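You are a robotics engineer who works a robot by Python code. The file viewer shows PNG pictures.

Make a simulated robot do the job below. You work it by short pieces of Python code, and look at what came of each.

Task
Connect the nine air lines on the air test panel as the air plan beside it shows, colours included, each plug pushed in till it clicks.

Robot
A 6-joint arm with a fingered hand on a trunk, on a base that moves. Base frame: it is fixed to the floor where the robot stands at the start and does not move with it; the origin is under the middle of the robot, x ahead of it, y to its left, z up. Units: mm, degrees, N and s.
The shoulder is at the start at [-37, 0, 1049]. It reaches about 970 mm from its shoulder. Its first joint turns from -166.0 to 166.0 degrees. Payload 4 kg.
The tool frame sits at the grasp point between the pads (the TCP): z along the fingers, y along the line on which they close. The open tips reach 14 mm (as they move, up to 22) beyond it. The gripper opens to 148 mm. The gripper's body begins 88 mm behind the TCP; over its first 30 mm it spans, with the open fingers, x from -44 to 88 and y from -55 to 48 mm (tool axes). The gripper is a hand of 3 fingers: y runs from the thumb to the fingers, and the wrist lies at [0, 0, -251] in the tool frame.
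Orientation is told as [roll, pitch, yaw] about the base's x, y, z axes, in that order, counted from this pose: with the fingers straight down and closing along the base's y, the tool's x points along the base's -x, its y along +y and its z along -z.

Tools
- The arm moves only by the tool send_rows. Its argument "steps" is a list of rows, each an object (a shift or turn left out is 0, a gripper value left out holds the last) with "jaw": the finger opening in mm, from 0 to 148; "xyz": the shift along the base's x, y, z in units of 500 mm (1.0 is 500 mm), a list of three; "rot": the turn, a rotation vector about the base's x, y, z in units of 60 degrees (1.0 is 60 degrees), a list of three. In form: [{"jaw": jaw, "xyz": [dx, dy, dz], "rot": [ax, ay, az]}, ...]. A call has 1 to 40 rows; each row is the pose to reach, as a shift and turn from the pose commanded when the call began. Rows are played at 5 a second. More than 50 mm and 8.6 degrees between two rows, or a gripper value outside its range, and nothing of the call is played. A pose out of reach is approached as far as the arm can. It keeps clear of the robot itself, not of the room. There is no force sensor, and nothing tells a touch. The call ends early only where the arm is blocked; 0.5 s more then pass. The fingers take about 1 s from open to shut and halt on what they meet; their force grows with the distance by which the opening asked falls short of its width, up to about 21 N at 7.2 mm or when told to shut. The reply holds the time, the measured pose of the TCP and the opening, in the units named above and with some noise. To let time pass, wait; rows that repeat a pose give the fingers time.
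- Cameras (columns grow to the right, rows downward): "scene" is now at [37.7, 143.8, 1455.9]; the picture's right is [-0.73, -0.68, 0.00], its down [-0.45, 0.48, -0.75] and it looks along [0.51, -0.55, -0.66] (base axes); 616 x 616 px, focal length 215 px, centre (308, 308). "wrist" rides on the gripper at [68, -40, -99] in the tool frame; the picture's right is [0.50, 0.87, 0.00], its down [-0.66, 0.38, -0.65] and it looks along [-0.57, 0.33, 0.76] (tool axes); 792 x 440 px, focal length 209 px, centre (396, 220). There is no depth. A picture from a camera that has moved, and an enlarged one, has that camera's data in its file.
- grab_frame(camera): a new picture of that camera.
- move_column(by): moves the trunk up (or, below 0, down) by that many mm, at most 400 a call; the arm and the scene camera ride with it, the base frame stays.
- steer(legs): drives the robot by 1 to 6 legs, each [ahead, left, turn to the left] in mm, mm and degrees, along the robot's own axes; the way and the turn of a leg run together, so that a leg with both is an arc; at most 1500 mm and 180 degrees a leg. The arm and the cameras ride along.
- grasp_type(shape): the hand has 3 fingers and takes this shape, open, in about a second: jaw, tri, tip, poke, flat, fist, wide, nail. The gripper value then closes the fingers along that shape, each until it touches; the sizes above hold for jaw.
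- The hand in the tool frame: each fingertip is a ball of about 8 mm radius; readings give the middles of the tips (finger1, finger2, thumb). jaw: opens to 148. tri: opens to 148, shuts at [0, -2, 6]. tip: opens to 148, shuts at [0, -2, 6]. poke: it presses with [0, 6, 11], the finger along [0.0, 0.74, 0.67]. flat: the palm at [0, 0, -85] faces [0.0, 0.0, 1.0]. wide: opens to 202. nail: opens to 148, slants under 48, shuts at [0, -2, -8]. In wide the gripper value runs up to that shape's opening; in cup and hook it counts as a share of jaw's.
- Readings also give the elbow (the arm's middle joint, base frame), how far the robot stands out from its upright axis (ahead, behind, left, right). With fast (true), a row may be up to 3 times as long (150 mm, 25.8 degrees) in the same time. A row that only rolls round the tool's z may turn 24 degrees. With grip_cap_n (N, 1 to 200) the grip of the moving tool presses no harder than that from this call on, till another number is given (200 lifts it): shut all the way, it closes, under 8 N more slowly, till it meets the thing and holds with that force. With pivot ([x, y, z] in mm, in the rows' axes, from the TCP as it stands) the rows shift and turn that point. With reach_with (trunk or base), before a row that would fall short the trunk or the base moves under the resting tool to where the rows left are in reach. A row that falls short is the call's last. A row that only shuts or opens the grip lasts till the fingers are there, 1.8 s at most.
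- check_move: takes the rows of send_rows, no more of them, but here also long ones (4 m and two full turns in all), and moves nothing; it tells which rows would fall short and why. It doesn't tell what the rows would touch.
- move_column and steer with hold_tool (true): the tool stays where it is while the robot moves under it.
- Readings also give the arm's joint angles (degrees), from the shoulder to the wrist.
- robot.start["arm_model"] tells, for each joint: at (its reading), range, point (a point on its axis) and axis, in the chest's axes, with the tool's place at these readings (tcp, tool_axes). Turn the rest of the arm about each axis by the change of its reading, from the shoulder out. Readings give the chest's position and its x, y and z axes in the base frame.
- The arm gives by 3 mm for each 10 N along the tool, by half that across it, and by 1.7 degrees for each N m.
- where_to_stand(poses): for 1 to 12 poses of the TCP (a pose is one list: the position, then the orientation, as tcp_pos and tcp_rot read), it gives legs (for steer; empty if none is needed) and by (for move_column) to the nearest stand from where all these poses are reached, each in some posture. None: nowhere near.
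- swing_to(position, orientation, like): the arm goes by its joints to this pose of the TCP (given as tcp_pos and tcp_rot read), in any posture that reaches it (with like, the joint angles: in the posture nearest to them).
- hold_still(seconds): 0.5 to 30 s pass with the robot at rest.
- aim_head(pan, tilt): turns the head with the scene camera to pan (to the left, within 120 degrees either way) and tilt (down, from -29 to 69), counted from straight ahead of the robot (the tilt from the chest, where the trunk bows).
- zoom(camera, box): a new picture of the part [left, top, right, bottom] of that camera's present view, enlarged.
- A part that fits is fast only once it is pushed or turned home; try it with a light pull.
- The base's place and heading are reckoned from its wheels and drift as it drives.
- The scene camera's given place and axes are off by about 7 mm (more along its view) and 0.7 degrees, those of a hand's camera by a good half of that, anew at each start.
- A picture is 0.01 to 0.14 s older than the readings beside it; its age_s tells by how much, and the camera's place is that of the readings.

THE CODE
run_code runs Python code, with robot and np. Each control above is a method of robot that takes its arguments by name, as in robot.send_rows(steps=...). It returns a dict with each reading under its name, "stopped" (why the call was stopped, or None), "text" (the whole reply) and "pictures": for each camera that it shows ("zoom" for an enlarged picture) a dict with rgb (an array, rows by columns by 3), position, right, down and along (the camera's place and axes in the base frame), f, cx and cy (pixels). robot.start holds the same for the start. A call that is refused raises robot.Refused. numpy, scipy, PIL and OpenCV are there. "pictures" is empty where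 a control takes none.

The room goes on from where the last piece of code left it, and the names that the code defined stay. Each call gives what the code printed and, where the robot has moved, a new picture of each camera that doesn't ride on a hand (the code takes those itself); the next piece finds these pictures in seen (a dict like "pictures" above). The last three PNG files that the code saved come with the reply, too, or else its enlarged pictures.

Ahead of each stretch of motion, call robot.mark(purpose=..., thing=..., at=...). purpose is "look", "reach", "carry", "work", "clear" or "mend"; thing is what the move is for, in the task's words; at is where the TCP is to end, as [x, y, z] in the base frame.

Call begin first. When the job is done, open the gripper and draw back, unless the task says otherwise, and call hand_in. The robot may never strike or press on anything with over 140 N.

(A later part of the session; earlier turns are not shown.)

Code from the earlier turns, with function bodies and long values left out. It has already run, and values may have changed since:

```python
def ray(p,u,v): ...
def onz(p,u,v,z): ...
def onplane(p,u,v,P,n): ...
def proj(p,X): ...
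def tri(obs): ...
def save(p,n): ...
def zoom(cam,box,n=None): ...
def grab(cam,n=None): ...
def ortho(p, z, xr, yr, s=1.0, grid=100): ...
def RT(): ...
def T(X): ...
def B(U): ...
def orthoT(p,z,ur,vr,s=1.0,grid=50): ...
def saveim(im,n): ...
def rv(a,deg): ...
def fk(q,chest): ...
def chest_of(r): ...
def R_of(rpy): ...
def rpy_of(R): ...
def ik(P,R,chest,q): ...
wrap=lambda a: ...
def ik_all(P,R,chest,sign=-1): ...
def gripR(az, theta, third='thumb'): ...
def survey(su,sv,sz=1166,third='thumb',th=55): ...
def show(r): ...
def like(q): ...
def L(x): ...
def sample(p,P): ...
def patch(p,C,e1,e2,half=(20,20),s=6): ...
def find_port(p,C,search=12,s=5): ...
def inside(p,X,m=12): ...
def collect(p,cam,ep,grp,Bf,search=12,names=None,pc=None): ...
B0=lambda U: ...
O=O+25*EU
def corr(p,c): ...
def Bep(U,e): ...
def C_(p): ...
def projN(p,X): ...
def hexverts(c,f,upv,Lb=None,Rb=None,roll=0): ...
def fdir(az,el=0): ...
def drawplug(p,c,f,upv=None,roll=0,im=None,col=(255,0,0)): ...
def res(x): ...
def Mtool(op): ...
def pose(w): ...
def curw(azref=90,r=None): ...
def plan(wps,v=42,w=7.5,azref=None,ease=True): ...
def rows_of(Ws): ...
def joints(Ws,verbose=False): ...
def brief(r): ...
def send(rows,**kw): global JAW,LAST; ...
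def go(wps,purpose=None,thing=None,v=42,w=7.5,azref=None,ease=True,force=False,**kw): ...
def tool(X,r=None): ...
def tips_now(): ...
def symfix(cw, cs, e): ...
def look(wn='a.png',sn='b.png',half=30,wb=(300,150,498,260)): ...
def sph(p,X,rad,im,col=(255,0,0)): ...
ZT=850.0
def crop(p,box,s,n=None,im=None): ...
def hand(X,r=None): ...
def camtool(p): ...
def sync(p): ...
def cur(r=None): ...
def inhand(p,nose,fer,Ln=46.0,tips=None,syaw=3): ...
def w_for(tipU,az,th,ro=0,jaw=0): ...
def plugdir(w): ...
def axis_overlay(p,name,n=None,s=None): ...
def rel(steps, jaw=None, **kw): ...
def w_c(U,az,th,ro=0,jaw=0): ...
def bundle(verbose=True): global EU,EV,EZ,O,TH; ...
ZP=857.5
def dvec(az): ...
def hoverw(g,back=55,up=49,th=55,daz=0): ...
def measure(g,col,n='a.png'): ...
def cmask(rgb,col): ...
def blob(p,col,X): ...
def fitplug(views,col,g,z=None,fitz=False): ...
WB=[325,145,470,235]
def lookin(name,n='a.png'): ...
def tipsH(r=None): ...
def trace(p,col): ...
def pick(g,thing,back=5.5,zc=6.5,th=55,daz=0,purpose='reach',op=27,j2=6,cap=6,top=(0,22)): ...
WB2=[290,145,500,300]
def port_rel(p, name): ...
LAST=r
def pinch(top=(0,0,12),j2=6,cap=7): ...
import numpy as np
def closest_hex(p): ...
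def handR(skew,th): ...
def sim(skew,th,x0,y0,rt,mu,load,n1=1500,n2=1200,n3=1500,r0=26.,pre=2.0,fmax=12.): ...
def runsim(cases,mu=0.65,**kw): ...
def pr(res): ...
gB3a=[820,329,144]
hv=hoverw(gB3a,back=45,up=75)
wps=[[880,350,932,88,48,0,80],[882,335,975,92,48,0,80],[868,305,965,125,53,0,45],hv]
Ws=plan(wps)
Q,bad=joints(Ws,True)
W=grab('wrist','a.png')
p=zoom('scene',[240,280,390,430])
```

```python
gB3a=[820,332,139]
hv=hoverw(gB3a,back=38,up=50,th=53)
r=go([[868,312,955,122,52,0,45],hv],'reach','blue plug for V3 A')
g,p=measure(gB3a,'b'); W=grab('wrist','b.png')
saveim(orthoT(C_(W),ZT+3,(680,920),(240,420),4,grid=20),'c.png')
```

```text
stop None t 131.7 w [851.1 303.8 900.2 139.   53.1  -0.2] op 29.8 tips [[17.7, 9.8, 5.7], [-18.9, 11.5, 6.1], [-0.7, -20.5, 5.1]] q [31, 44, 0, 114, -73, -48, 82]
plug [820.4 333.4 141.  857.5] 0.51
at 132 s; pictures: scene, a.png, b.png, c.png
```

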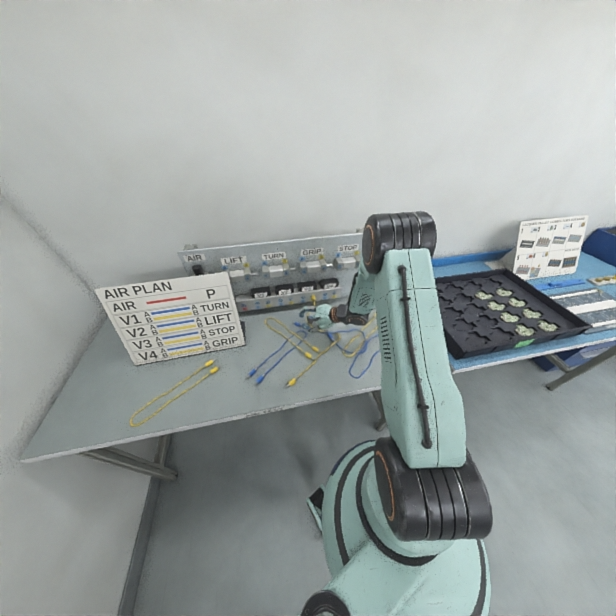

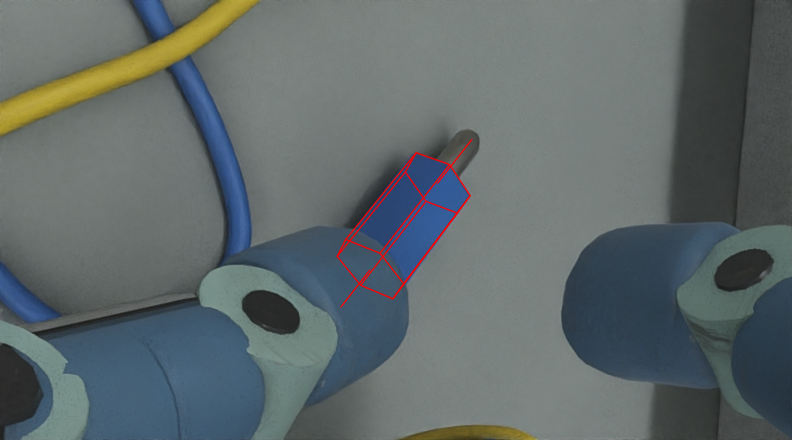

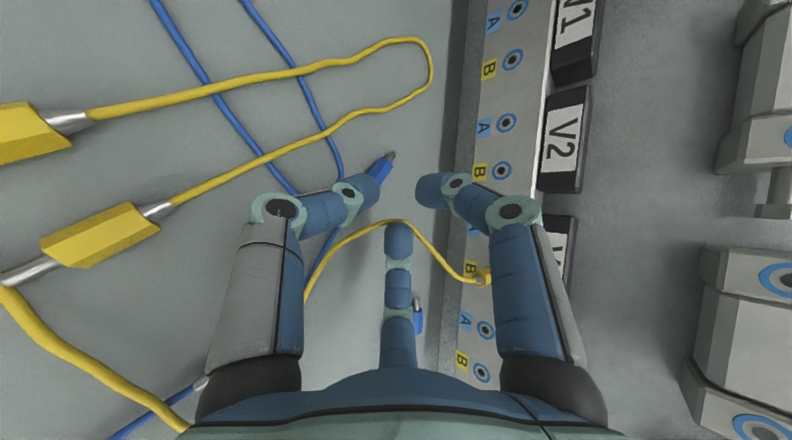

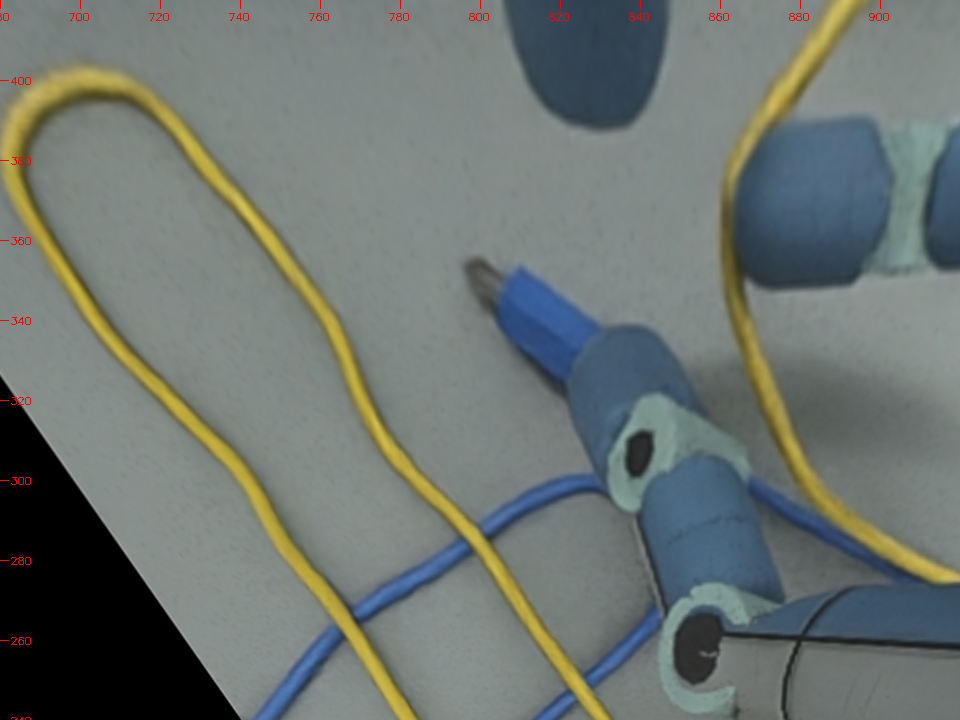

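```python
def descend(g,thing,back=5.5,zc=6.5,th=53,daz=0,purpose='reach',op=27):
    m=np.array(g[:2])-back*dvec(g[2]); a=g[2]+daz
    go([[*(m-14*dvec(a)),ZT+27,a,th,0,op],[*(m-1*dvec(a)),ZT+15,a,th,0,op],[*m,ZT+zc,a,th,0,op]],purpose,thing,v=16)
    tipsH(); p=zoom('wrist',WB,'a.png'); sync(p); return p
print(WB,WB2)
p=descend(g,'blue plug for V3 A'); W=grab('wrist','b.png')
```

```text
[325, 145, 470, 235] [290, 145, 500, 300]
stop None t 133.5 w [825.2 326.4 860.2 141.1  53.2   0.1] op 26.9 tips [[17.4, 9.8, 5.8], [-16.6, 12.5, 5.1], [0.3, -20.2, 5.6]] q [28, 51, 0, 106, -72, -48, 82]
   f1 [16.1  0.2 22.7] pinch mid [-0.9 -0.7 -0.8] width 36.8
at 133 s; pictures: scene, a.png, b.png
```

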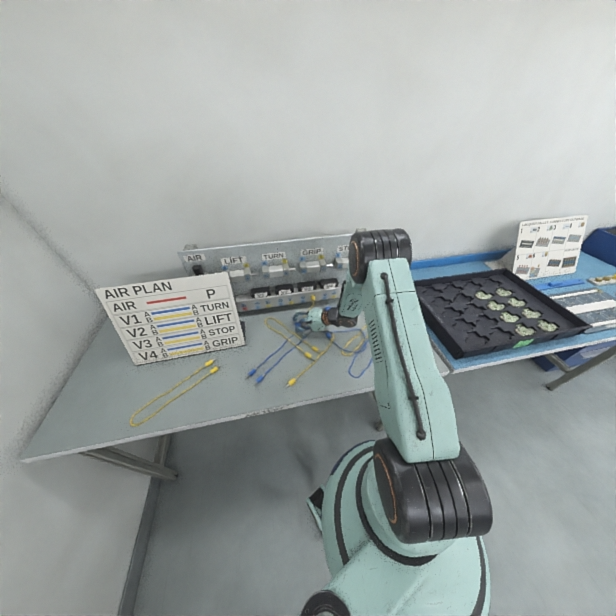

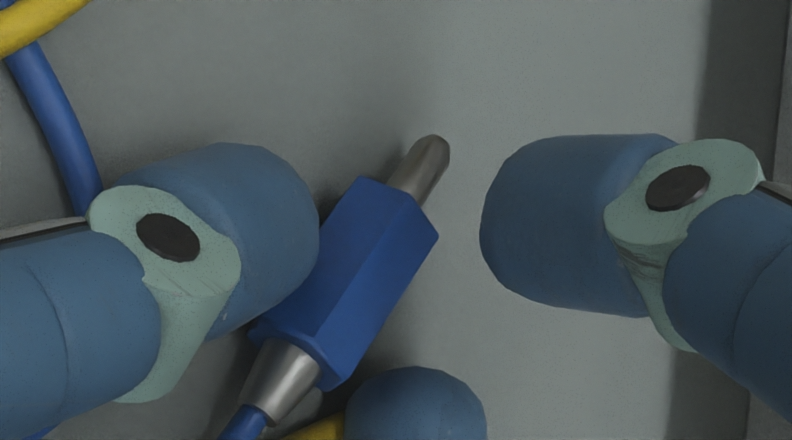

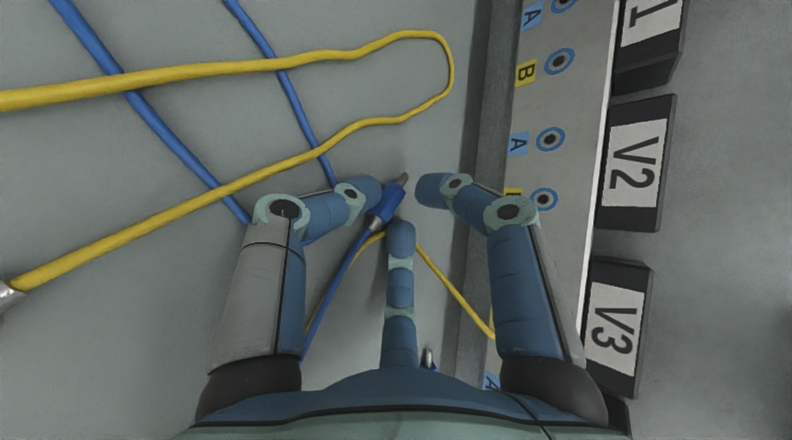

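```python
q=C_(W)
for px in [(383,236),(370,241),(357,254),(418,247),(430,262)]:
    print(px,[T(onz(q,*px,z)).round(1)[:2] for z in (852.2,860)])
P,R=cur()
for t in LAST['fingertips']: print(T(P+R@np.array(t)))
x,e=fitplug([C_(p)],'b',g[:3],z=ZP); print(x,e)
p2=zoom('wrist',[330,190,450,290],'b.png')
saveim(drawplug(C_(p),B([x[0],x[1],x[3]]),fdir(x[2])),'a.png')
```

```text
(383, 236) [array([843.5, 335.4]), array([842.3, 328.5])]
(370, 241) [array([846.7, 324.4]), array([845.3, 318.3])]
(357, 254) [array([854.6, 315. ]), array([852.6, 309.6])]
(418, 247) [array([853.3, 374.9]), array([851.4, 365.2])]
(430, 262) [array([867.8, 393.8]), array([864.9, 382.7])]
[812.8 338.9 883.2]
[838.5 342.9 861.1]
[815.8 314.  859.5]
[820.7 332.  145.5 857.5] 0.15
at 133 s; pictures: b.png, a.png
```

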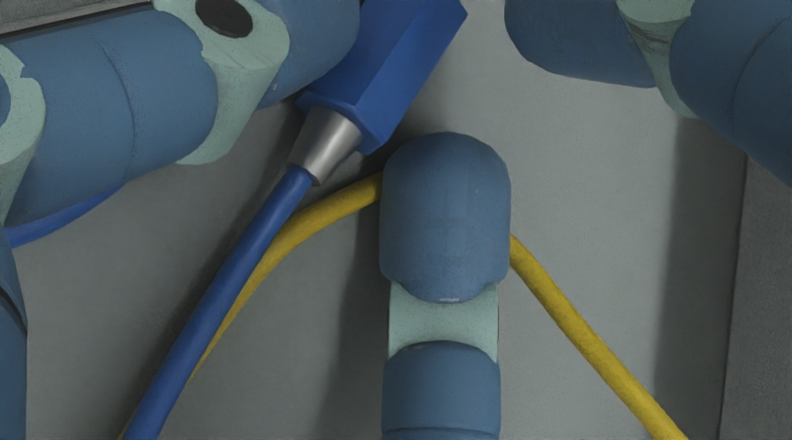

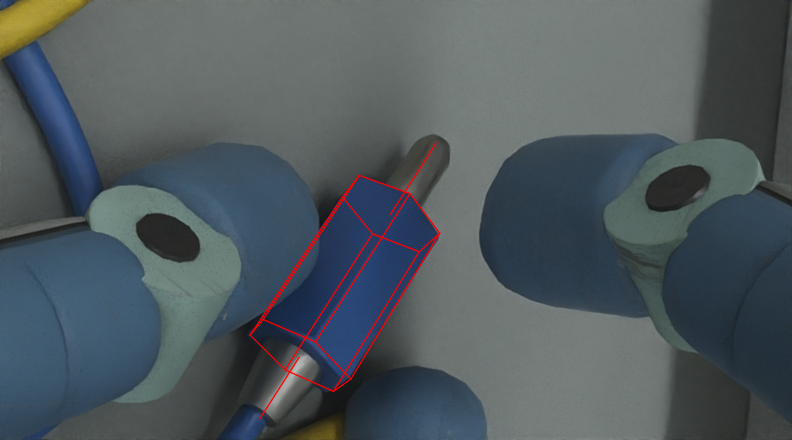

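```python
robot.mark(purpose='carry',thing='blue plug for V3 A',at=L(cur()[0]+[0,0,9]))
# keep the preload while the fingers close, then lift slowly
rows=[dict(jaw=10,xyz=[0,0,-3.5/500])]+[dict(jaw=10,xyz=[0,0,z/500]) for z in (-3.5,-3,-2,-1,0.5,2.5,5,8)]
r=send(rows,grip_cap_n=6); tipsH(); print(r['opening'])
p=zoom('wrist',WB,'a.png'); sync(p); print(curw(140))
```

```text
stop None t 135.8 w [824.4 328.4 864.4 141.   53.2   0.3] op 9.8 tips [[6.5, 3.9, 4.0], [-12.0, 7.9, 5.0], [-0.1, -11.1, 4.6]] q [27, 51, 0, 106, -72, -48, 83]
   f1 [ 7.5 -0.1 13.5] pinch mid [ 0.4 -1.6  1.9] width 22.4
9.8
[824.6 329.2 861.6 141.1  53.1   0.3]
at 136 s; pictures: scene, a.png
```

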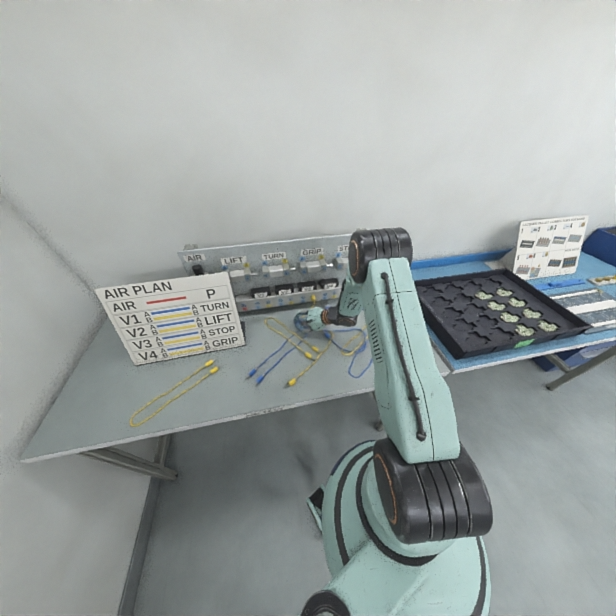

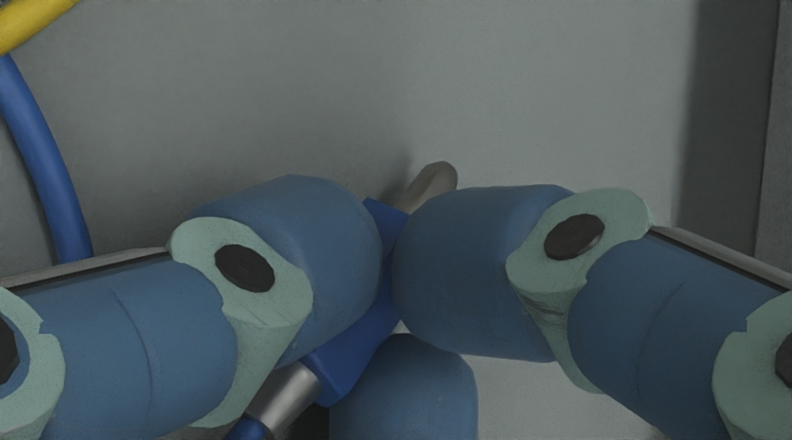

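```python
LAST.pop('est',None)
w0=curw(140); print(w0)
r=go([[820,331,862,140,53,0,10],[799,346,862,134,53,0,10]],'mend','blue plug for V3 A',v=9); tipsH()
p=zoom('wrist',WB,'a.png'); W=grab('wrist','b.png')
```

```text
[824.4 328.4 864.4 141.   53.2   0.3]
stop None t 137.2 w [799.2 344.9 861.1 134.3  52.9  -0.4] op 10.1 tips [[9.3, 5.3, 5.4], [-12.0, 10.0, 6.4], [0.1, -11.7, 6.2]] q [22, 50, 0, 108, -59, -44, 79]
   f1 [10.5  0.1 15.3] pinch mid [ 1.9 -2.2  1.5] width 24.8
at 137 s; pictures: scene, a.png, b.png
```

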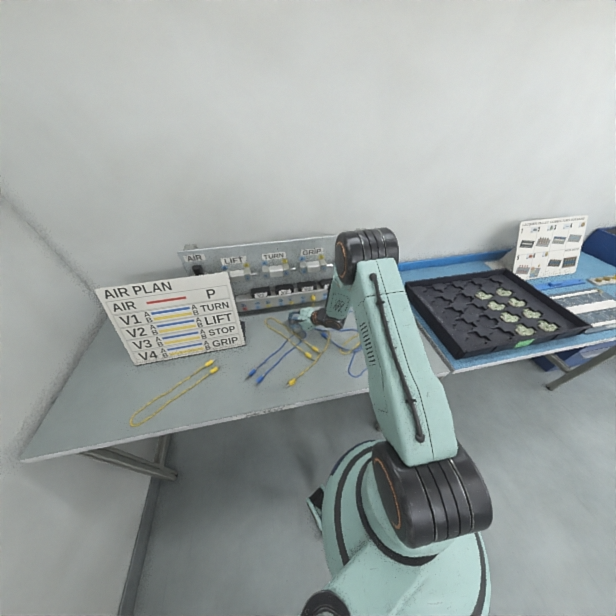

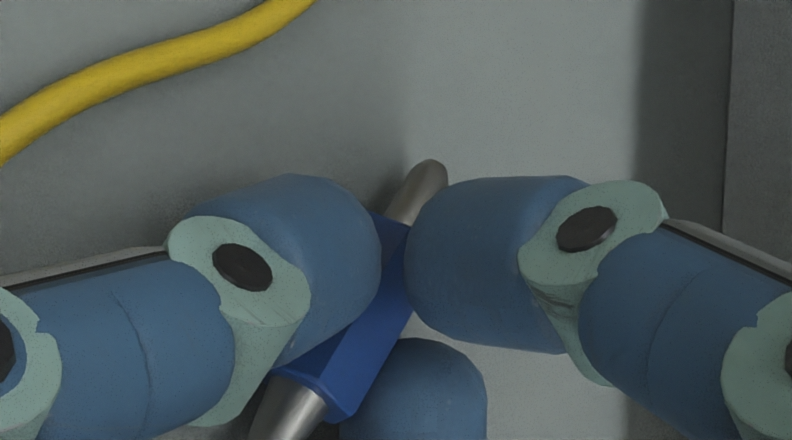

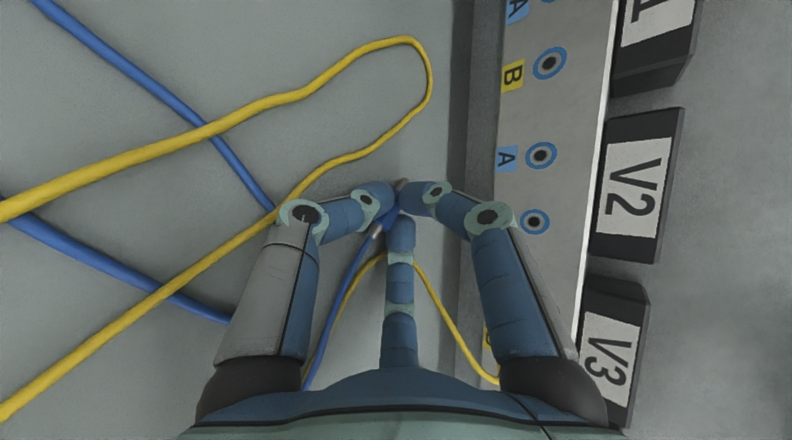

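```python
sync(W); q=C_(W)
for px in [(386,254),(370,260),(350,283),(416,264),(430,285)]:
    print(px,[T(onz(q,*px,z)).round(1)[:2] for z in (852.5,860)])
P,R=cur()
for t in LAST['fingertips']: print(T(P+R@np.array(t)))
x,e=fitplug([C_(p)],'b',[797,347,135],z=ZP); print(x,e)
saveim(drawplug(C_(p),B([x[0],x[1],x[3]]),fdir(x[2])),'a.png')
saveim(orthoT(q,ZT+2.7,(680,880),(260,420),4.5,grid=20),'c.png')
```

```text
(386, 254) [array([830.9, 351.8]), array([828. , 345.2])]
(370, 260) [array([832.2, 337.7]), array([829.2, 332.1])]
(350, 283) [array([843.5, 322.3]), array([839.7, 317.7])]
(416, 264) [array([845.9, 385. ]), array([841.9, 376. ])]
(430, 285) [array([870.4, 405.4]), array([864.7, 395. ])]
[791.7 352.7 875.1]
[808.5 356.6 861.8]
[791.  339.  861.5]
[808.3 346.3 128.7 857.5] 1.22
at 137 s; pictures: a.png, c.png
```

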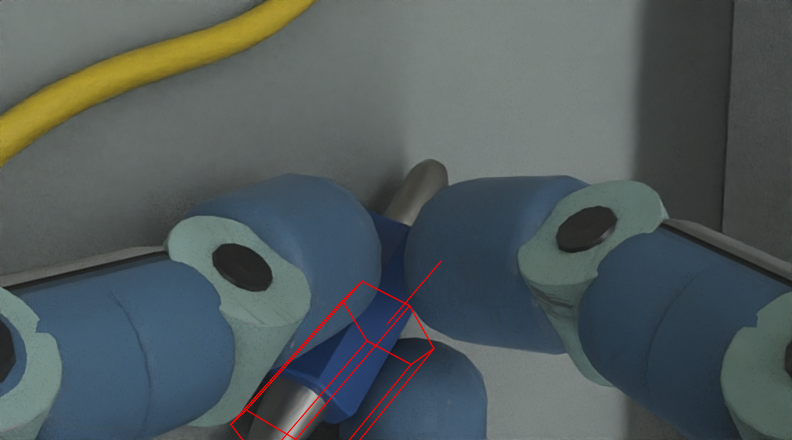

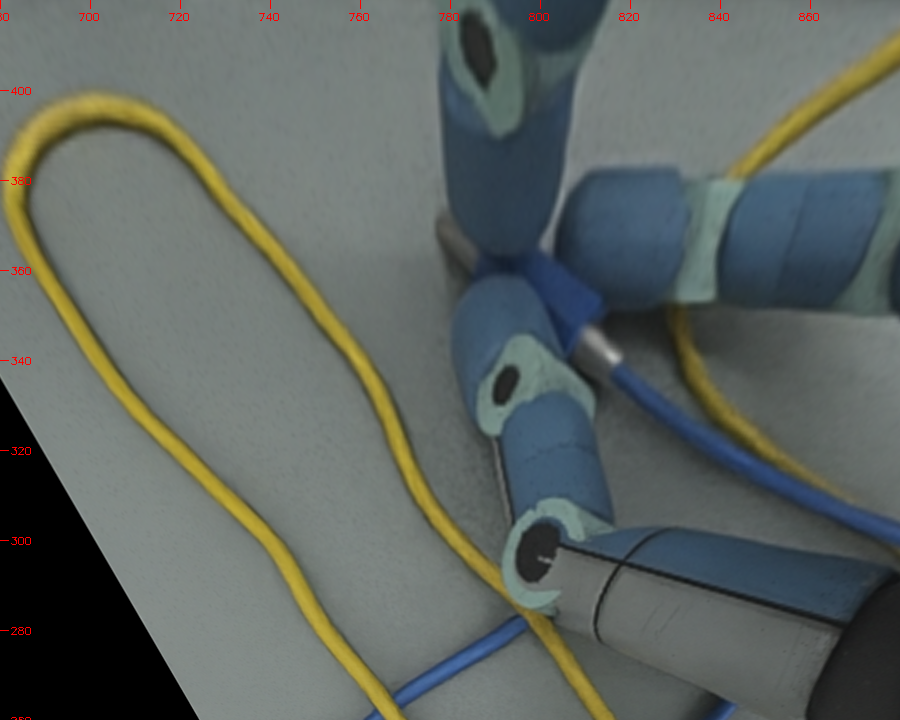

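```python
def plug2(p,nose,fer,z=None):
    q=C_(p); a=T(onz(q,*nose,z or ZP)); b=T(onz(q,*fer,z or ZP)); d=a-b; az=np.degrees(np.arctan2(d[1],d[0]))
    return np.r_[a[:2]-25.5*dvec(az),az],np.linalg.norm(d)
g,l=plug2(p,(430,177),(300,405)); print(g,l)
LAST.pop('est',None)
m=g[:2]-5.5*dvec(g[2]); a=g[2]
r=go([[*((m+curw(135)[:2])/2),ZT+14,(a+134)/2,49,0,27],[*m,ZT+6.5,a,46,0,27]],'mend','blue plug for V3 A',v=10); tipsH()
p=zoom('wrist',WB,'a.png'); W=grab('wrist','b.png')
P,R=cur()
for t in LAST['fingertips']: print(T(P+R@np.array(t)))
x,e=fitplug([C_(p)],'b',g[:3],z=ZP); print(x,e)
```

```text
[799.8 348.5 141.9] 38.84761939352667
stop None t 138.3 w [802.7 347.  860.2 141.9  46.4   0.3] op 28.1 tips [[19.1, 11.2, 6.3], [-17.3, 11.2, 4.7], [-0.2, -18.1, 3.8]] q [23, 50, 0, 101, -79, -39, 94]
   f1 [17.8 -0.1 24.2] pinch mid [-1.9 -1.4 -0.4] width 33.9
[786.2 360.3 881.4]
[815.4 360.4 859.6]
[794.9 333.4 860.5]
[806.8 345.  149.6 857.5] 0.22
at 138 s; pictures: scene, a.png, b.png
```

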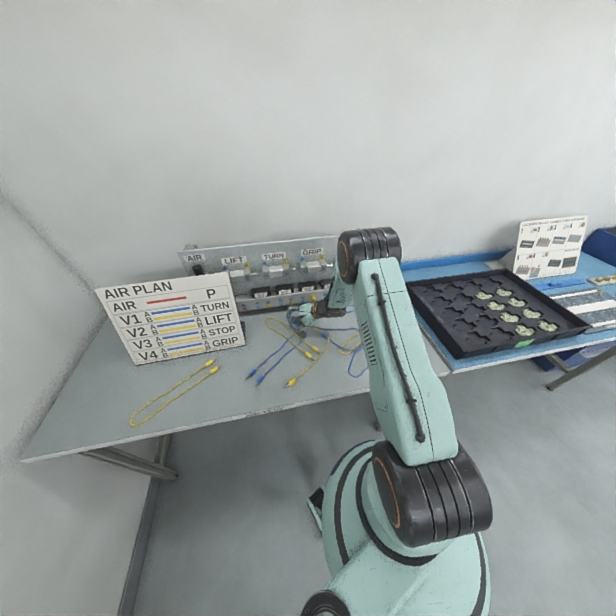

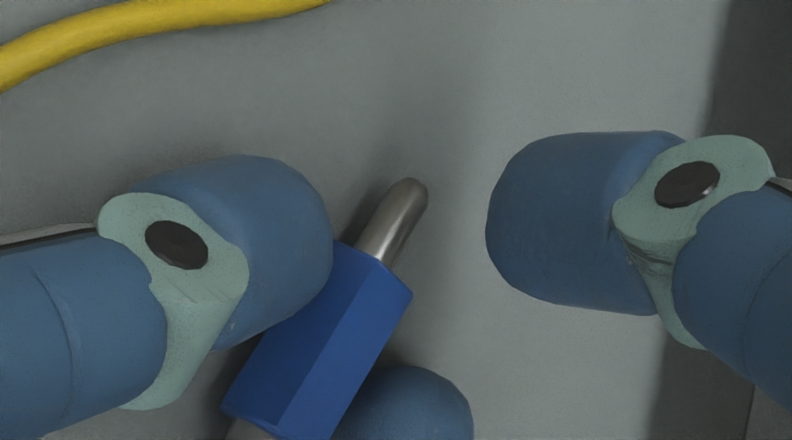

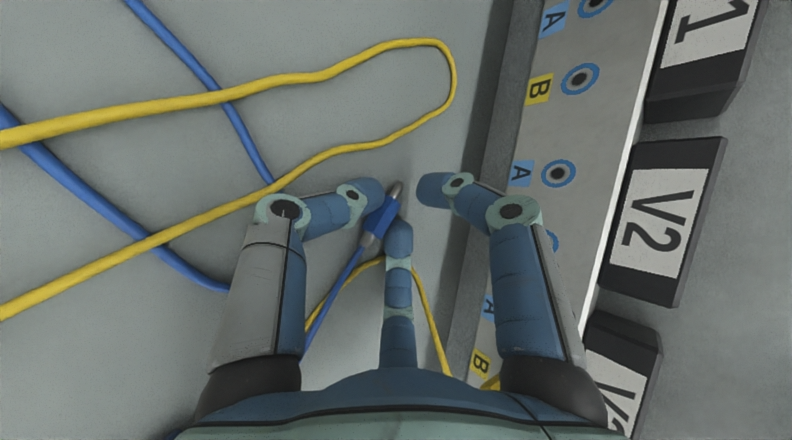

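```python
g=x[:3]; m=g[:2]-5.5*dvec(g[2]); a=148
r=go([[803.5,346.5,863.5,143,46,0,27],[*m,863,a,46,0,27],[*m,ZT+7,a,46,0,27]],'mend','blue plug for V3 A',v=7); tipsH()
p=zoom('wrist',WB,'a.png'); W=grab('wrist','b.png')
P,R=cur()
for t in LAST['fingertips']: print(T(P+R@np.array(t)))
x,e=fitplug([C_(p)],'b',g[:3],z=ZP); print(x,e)
```

```text
stop None t 139.6 w [809.9 342.2 860.4 147.6  46.    0.2] op 27.1 tips [[19.1, 11.2, 6.3], [-18.1, 12.3, 5.6], [0.2, -18.3, 5.2]] q [25, 51, 0, 98, -89, -42, 98]
   f1 [17.8 -0.1 24.2] pinch mid [-1.  -1.9 -1. ] width 35.7
[792.  353.7 881.5]
[821.4 358.1 859.1]
[802.2 328.1 859.9]
[809.9 343.6 154.5 857.5] 0.14
at 140 s; pictures: scene, a.png, b.png
```

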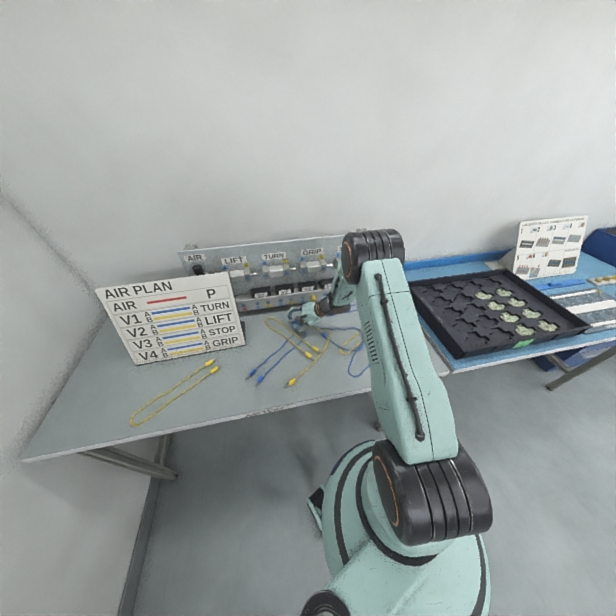

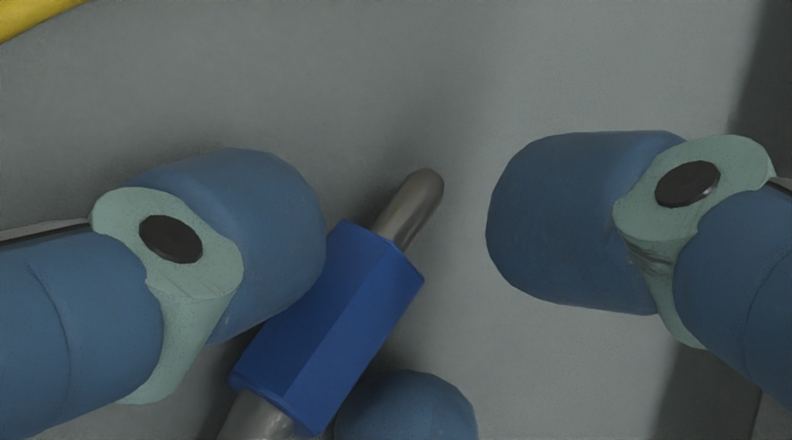

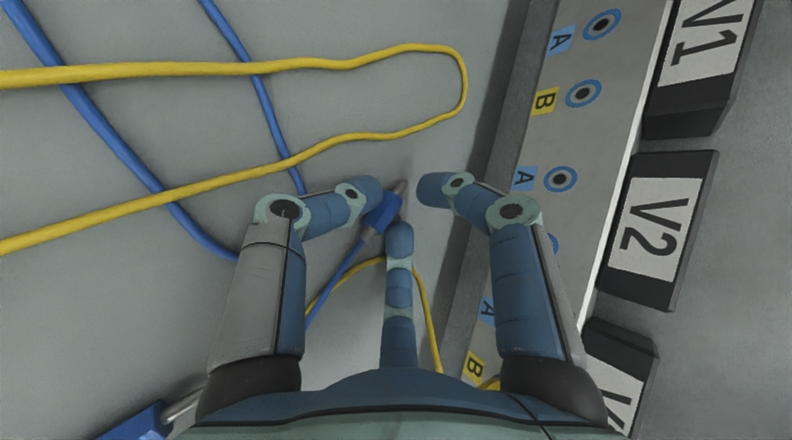

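```python
robot.mark(purpose='reach',thing='blue plug for V3 A',at=L(cur()[0]))
r=send([dict(jaw=12),dict(jaw=12)],grip_cap_n=6); tipsH()
p=zoom('wrist',WB,'a.png')
def rr(r=None):
    r=r or LAST
    t=np.array(r['fingertips']); return 'r',np.hypot(t[:,0],t[:,1]).round(1),'z',t[:,2],'op',r['opening']
print(rr())
P,R=cur()
for t in LAST['fingertips']: print(T(P+R@np.array(t)))
```

```text
stop None t 140.5 w [812.  340.1 856.8 147.7  45.6   0.4] op 16.7 tips [[8.8, 4.9, 3.3], [-12.1, 11.0, 5.0], [-0.2, -12.0, 3.7]] q [25, 51, 0, 98, -89, -41, 98]
   f1 [ 8.4  0.2 16. ] pinch mid [ 0.3 -2.6  2.6] width 25.9
('r', array([10.1, 16.4, 12. ]), 'z', array([3.3, 5. , 3.7]), 'op', 16.7)
[802.8 345.9 871.2]
[819.  354.1 859.1]
[806.7 331.3 859.4]
at 140 s; pictures: scene, a.png
```

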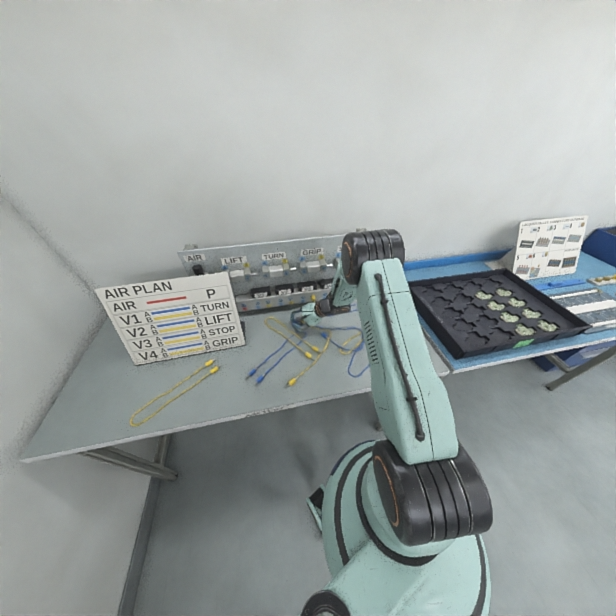

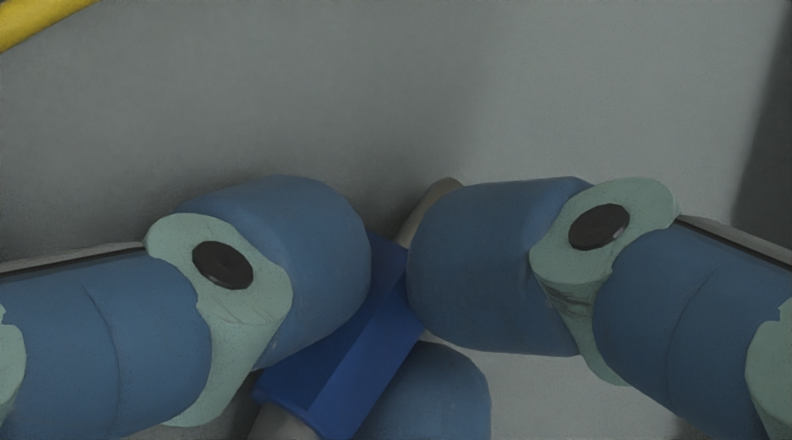

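```python
robot.mark(purpose='carry',thing='blue plug for V3 A',at=L(cur()[0]+[0,0,13]))
r=send([dict(jaw=12,xyz=[0,0,z/500]) for z in (0.5,1.5,3,5,8,11,13)],grip_cap_n=4.5); tipsH(); print(rr())
p=zoom('wrist',WB,'a.png'); W=grab('wrist','b.png')
```

```text
stop None t 142.3 w [812.3 342.1 867.5 147.6  45.6   0. ] op 12.8 tips [[8.6, 5.4, 3.9], [-10.2, 7.8, 5.3], [-0.6, -13.2, 5.2]] q [25, 50, 0, 99, -90, -41, 99]
   f1 [ 8.9 -0.4 15.7] pinch mid [ 0.8 -0.3  1.7] width 23.1
('r', array([10.2, 12.8, 13.2]), 'z', array([3.9, 5.3, 5.2]), 'op', 12.8)
at 142 s; pictures: scene, a.png, b.png
```

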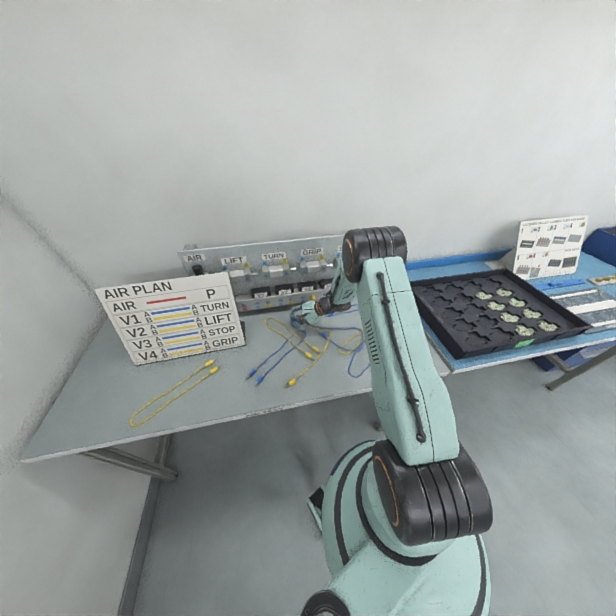

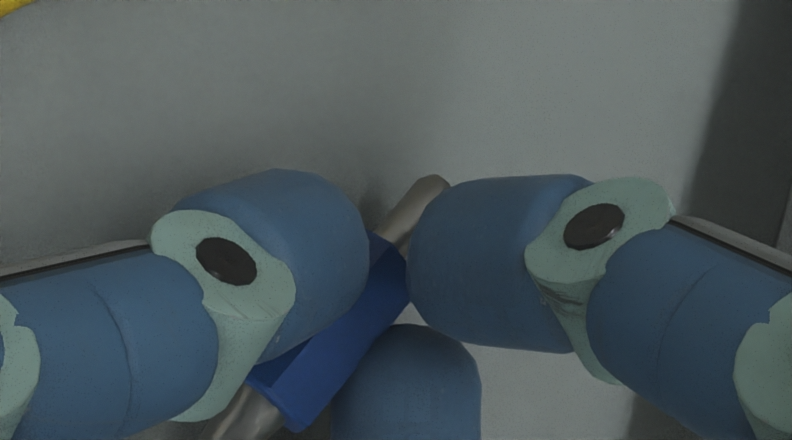

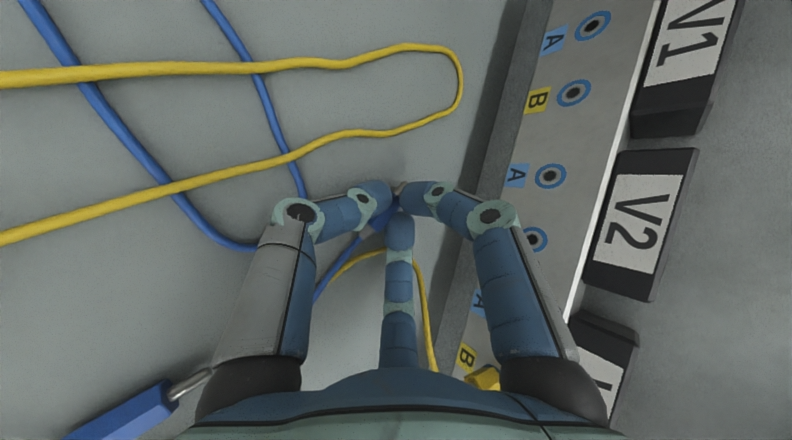

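```python
q=C_(W)
def hosepts(p,col,z,box=None):
    im=p['rgb'].astype(int); R_,G_,B_=im[...,0],im[...,1],im[...,2]
    m={'y':(R_>B_+45)&(G_>B_+35),'b':(B_>R_+45)&(B_>G_+25),'r':(R_>G_+50)&(R_>B_+50)}[col]
    ys,xs=np.nonzero(m); d=np.array(p['along'])+np.outer((xs+.5-p['cx'])/p['f'],p['right'])+np.outer((ys+.5-p['cy'])/p['f'],p['down'])
    X=np.array(p['position'])+d*((z-p['position'][2])/d[:,2])[:,None]
    return ((X-O)@RT().T)[d[:,2]<0][:,:2]
def ridge(p,col,c,rad=12,z=853.0):
    U=hosepts(C_(p),col,z); c=np.array(c,float)
    for it in range(3):
        s=U[np.linalg.norm(U-c,axis=1)<rad]; m=s.mean(0); d=np.linalg.svd(s-m,full_matrices=False)[2][0]; c=m+d*((c-m)@d)
    n=np.array([-d[1],d[0]]); wd=np.ptp(np.percentile((s-m)@n,[2,98]))
    return c,np.degrees(np.arctan2(d[1],d[0]))%180,wd
pz=zoom('wrist',[290,80,470,180],'b.png')
for c in [(755,349),(750,355),(760,341)]: print(ridge(pz,'y',c))
c,a,_=ridge(pz,'y',(754,350))
LAST.pop('est',None)
r=go([[800,343,870,145,46,0,12],[*c,870.5,a+6,48,0,12]],'carry','blue plug for V3 A',v=9,w=2.5); tipsH(); print(rr())
p=zoom('wrist',WB,'a.png'); W=grab('wrist','c.png')
```

```text
(array([755.1, 349.1]), np.float64(127.45660818875164), np.float64(3.707083029465033))
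(array([750.4, 355.3]), np.float64(126.90021991579454), np.float64(3.691893352667437))
(array([760.5, 341.3]), np.float64(123.31370188299155), np.float64(4.174760425434236))
stop None t 144.4 w [752.2 352.5 869.7 133.5  48.1  -0.1] op 13.2 tips [[11.4, 7.1, 6.1], [-12.1, 7.2, 6.0], [-0.5, -13.6, 5.0]] q [16, 48, 0, 106, -58, -35, 86]
   f1 [12.6 -0.4 17.1] pinch mid [ 0.4 -0.4  0.7] width 23.8
('r', array([13.4, 14.1, 13.6]), 'z', array([6.1, 6. , 5. ]), 'op', 13.2)
at 145 s; pictures: scene, b.png, a.png, c.png
```

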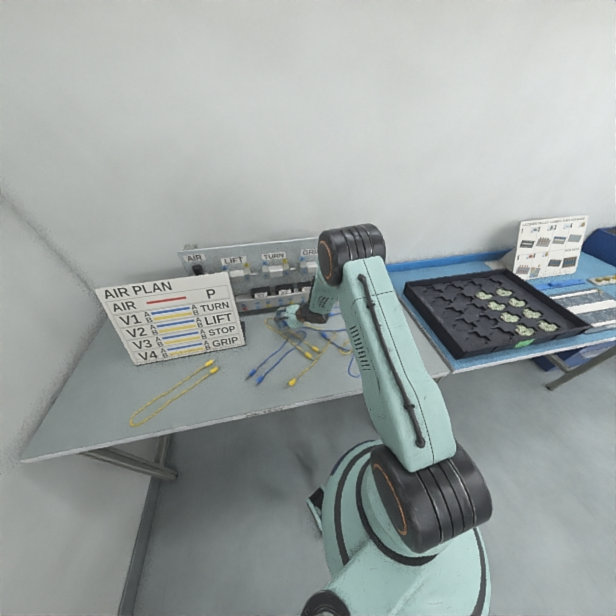

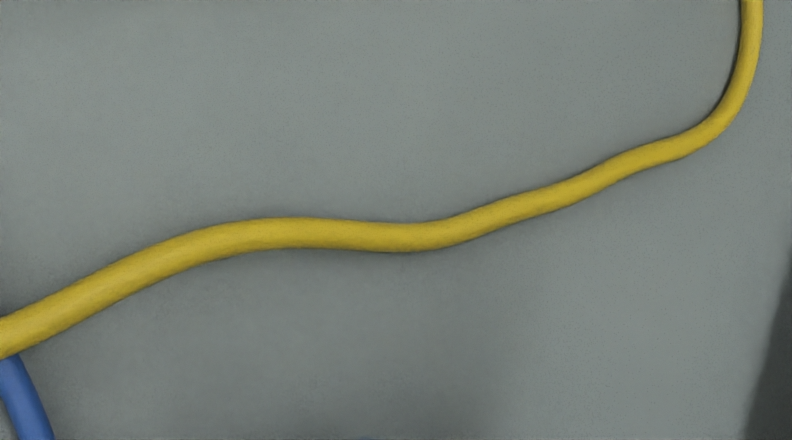

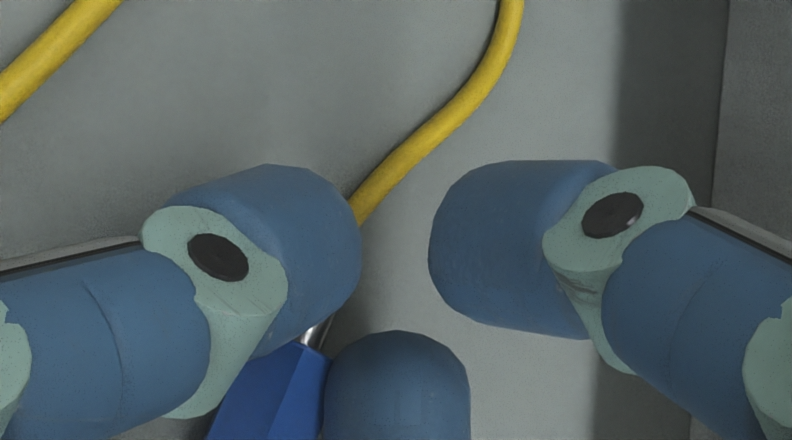

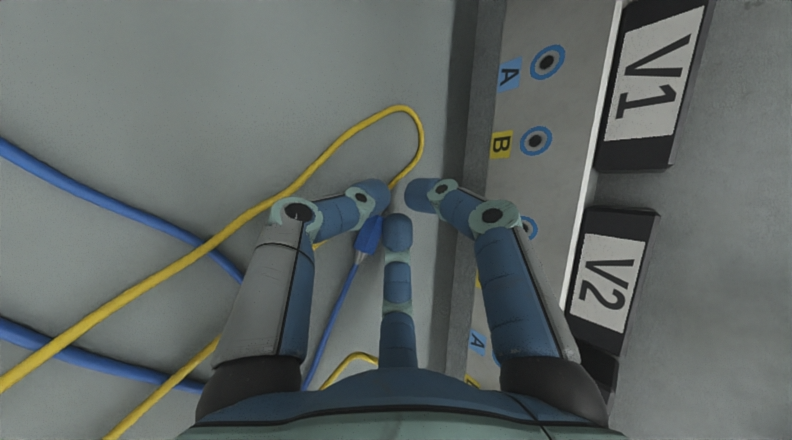

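```python
p=zoom('wrist',[300,180,460,290],'a.png'); sync(p)
x,e=fitplug([C_(p)],'b',[775,330,125],z=ZP); print(x,e)
x2,e=fitplug([C_(p)],'b',[775,330,125],z=ZP,fitz=True); print(x2,e)
saveim(drawplug(C_(p),B([x[0],x[1],x[3]]),fdir(x[2])),'a.png')
saveim(orthoT(C_(W),ZT+2.7,(680,880),(260,420),4.5,grid=20),'c.png')
p2=zoom('scene',[265,300,325,360],'b.png')
```

```text
[771.  346.1 150.1 857.5] 0.83
[772.8 349.9 151.  851.9] 0.81
at 146 s; pictures: a.png, c.png, b.png
```

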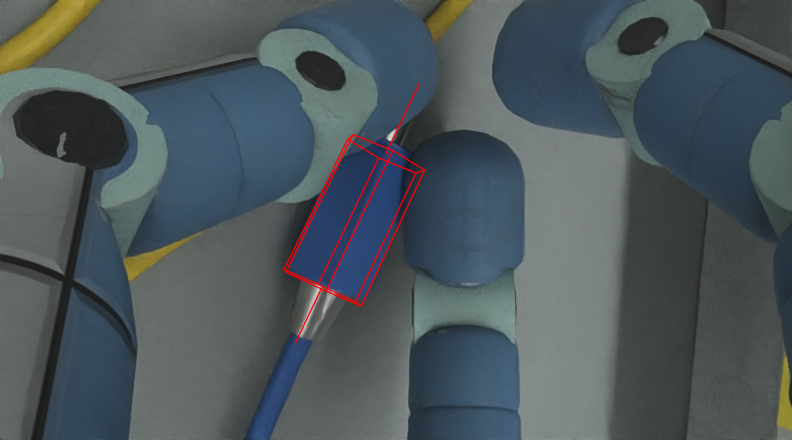

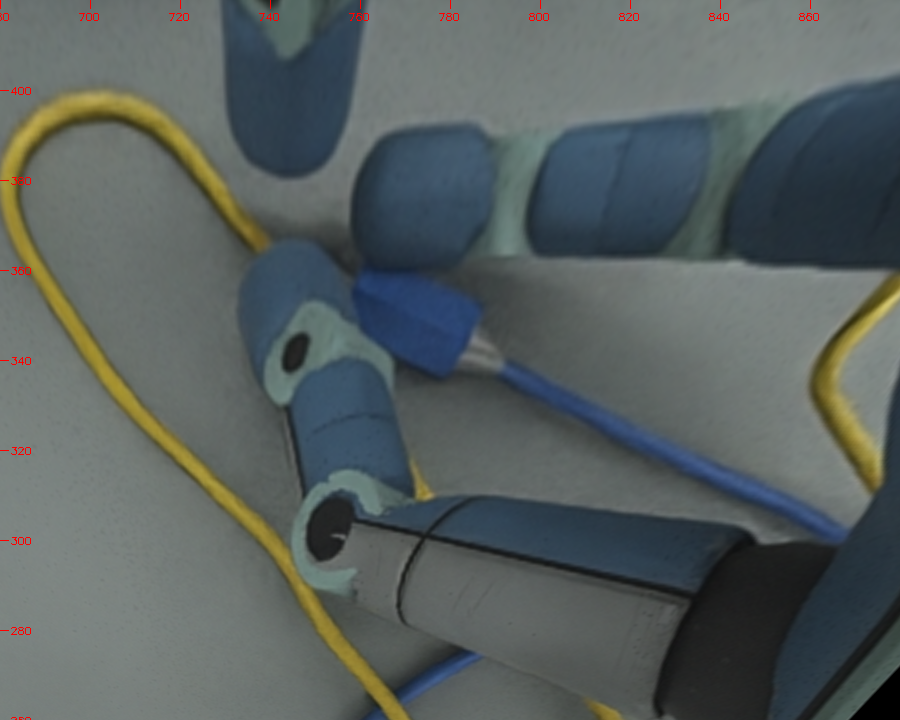

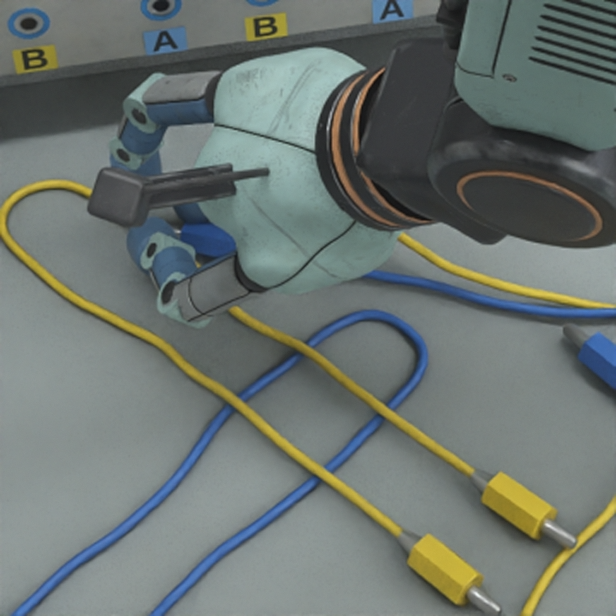

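```python
LAST.pop('est',None)
r=go([[754,355.5,869,140,51,0,12],[756,354.5,866,142,52,0,12],[783,361,866,142,55,0,12]],'mend','blue plug for V3 A',v=10,w=4)
r=go([[790,356,880,142,55,0,27],[815,335,888,142,55,0,27]],v=16)
g,p=measure([798,349,140],'b'); W=grab('wrist','b.png')
saveim(orthoT(C_(W),ZT+2.7,(700,900),(260,420),4.5,grid=20),'c.png')
```

```text
stop None t 147.5 w [784.8 357.  864.5 142.3  54.7  -0.3] op 13.3 tips [[11.4, 7.1, 6.1], [-12.1, 7.2, 6.0], [-0.5, -13.6, 5.0]] q [23, 53, 0, 101, -71, -47, 86]
stop None t 149.2 w [815.2 336.9 888.8 141.8  55.2  -0.1] op 26.1 tips [[18.1, 9.6, 5.6], [-18.2, 10.8, 6.6], [0.5, -22.6, 5.4]] q [27, 49, 0, 106, -73, -49, 85]
Traceback (most recent call last):
  File "code103", line 4, in <module>
    g,p=measure([798,349,140],'b'); W=grab('wrist','b.png')
        ~~~~~~~^^^^^^^^^^^^^^^^^^^
  File "code52", line 54, in measure
    x,e=fitplug([q],col,g[:3],z=ZP); print('plug',x,e)
        ~~~~~~~^^^^^^^^^^^^^^^^^^^^
  File "code54", line 12, in fitplug
    s=least_squares(res,[*g[:3],z],loss='soft_l1',f_scale=0.3); return s.x,round(float(np.std(s.fun)),2)
  File "code54", line 9, in res
    for p,(h,sc),w in zip(views,H,Wt):
          ^^^^^^
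TypeError: cannot unpack non-iterable NoneType object
at 149 s; pictures: scene, 345_zoom.png
```

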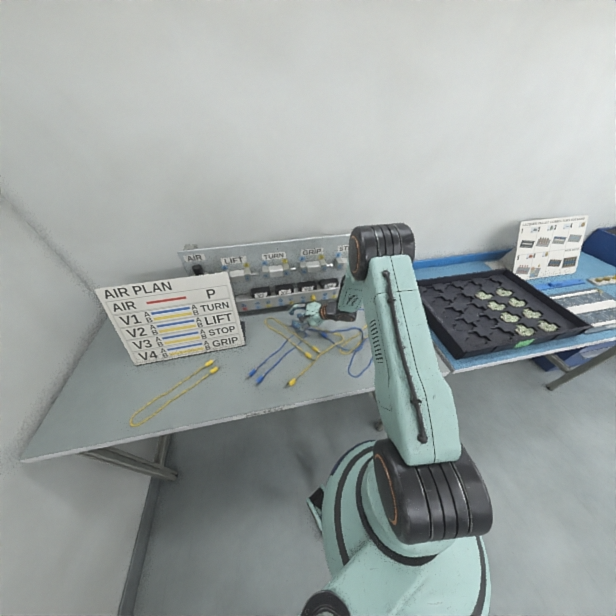

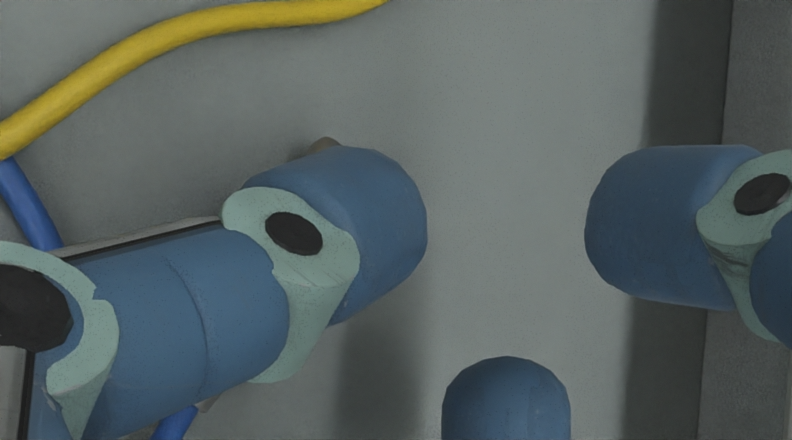

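```python
W=grab('wrist','b.png'); sync(W)
saveim(orthoT(C_(W),ZP,(720,920),(260,420),4.5,grid=20),'c.png')
p2=zoom('scene',[275,300,335,360],'a.png')
```

```text
at 149 s; pictures: b.png, c.png, a.png
```

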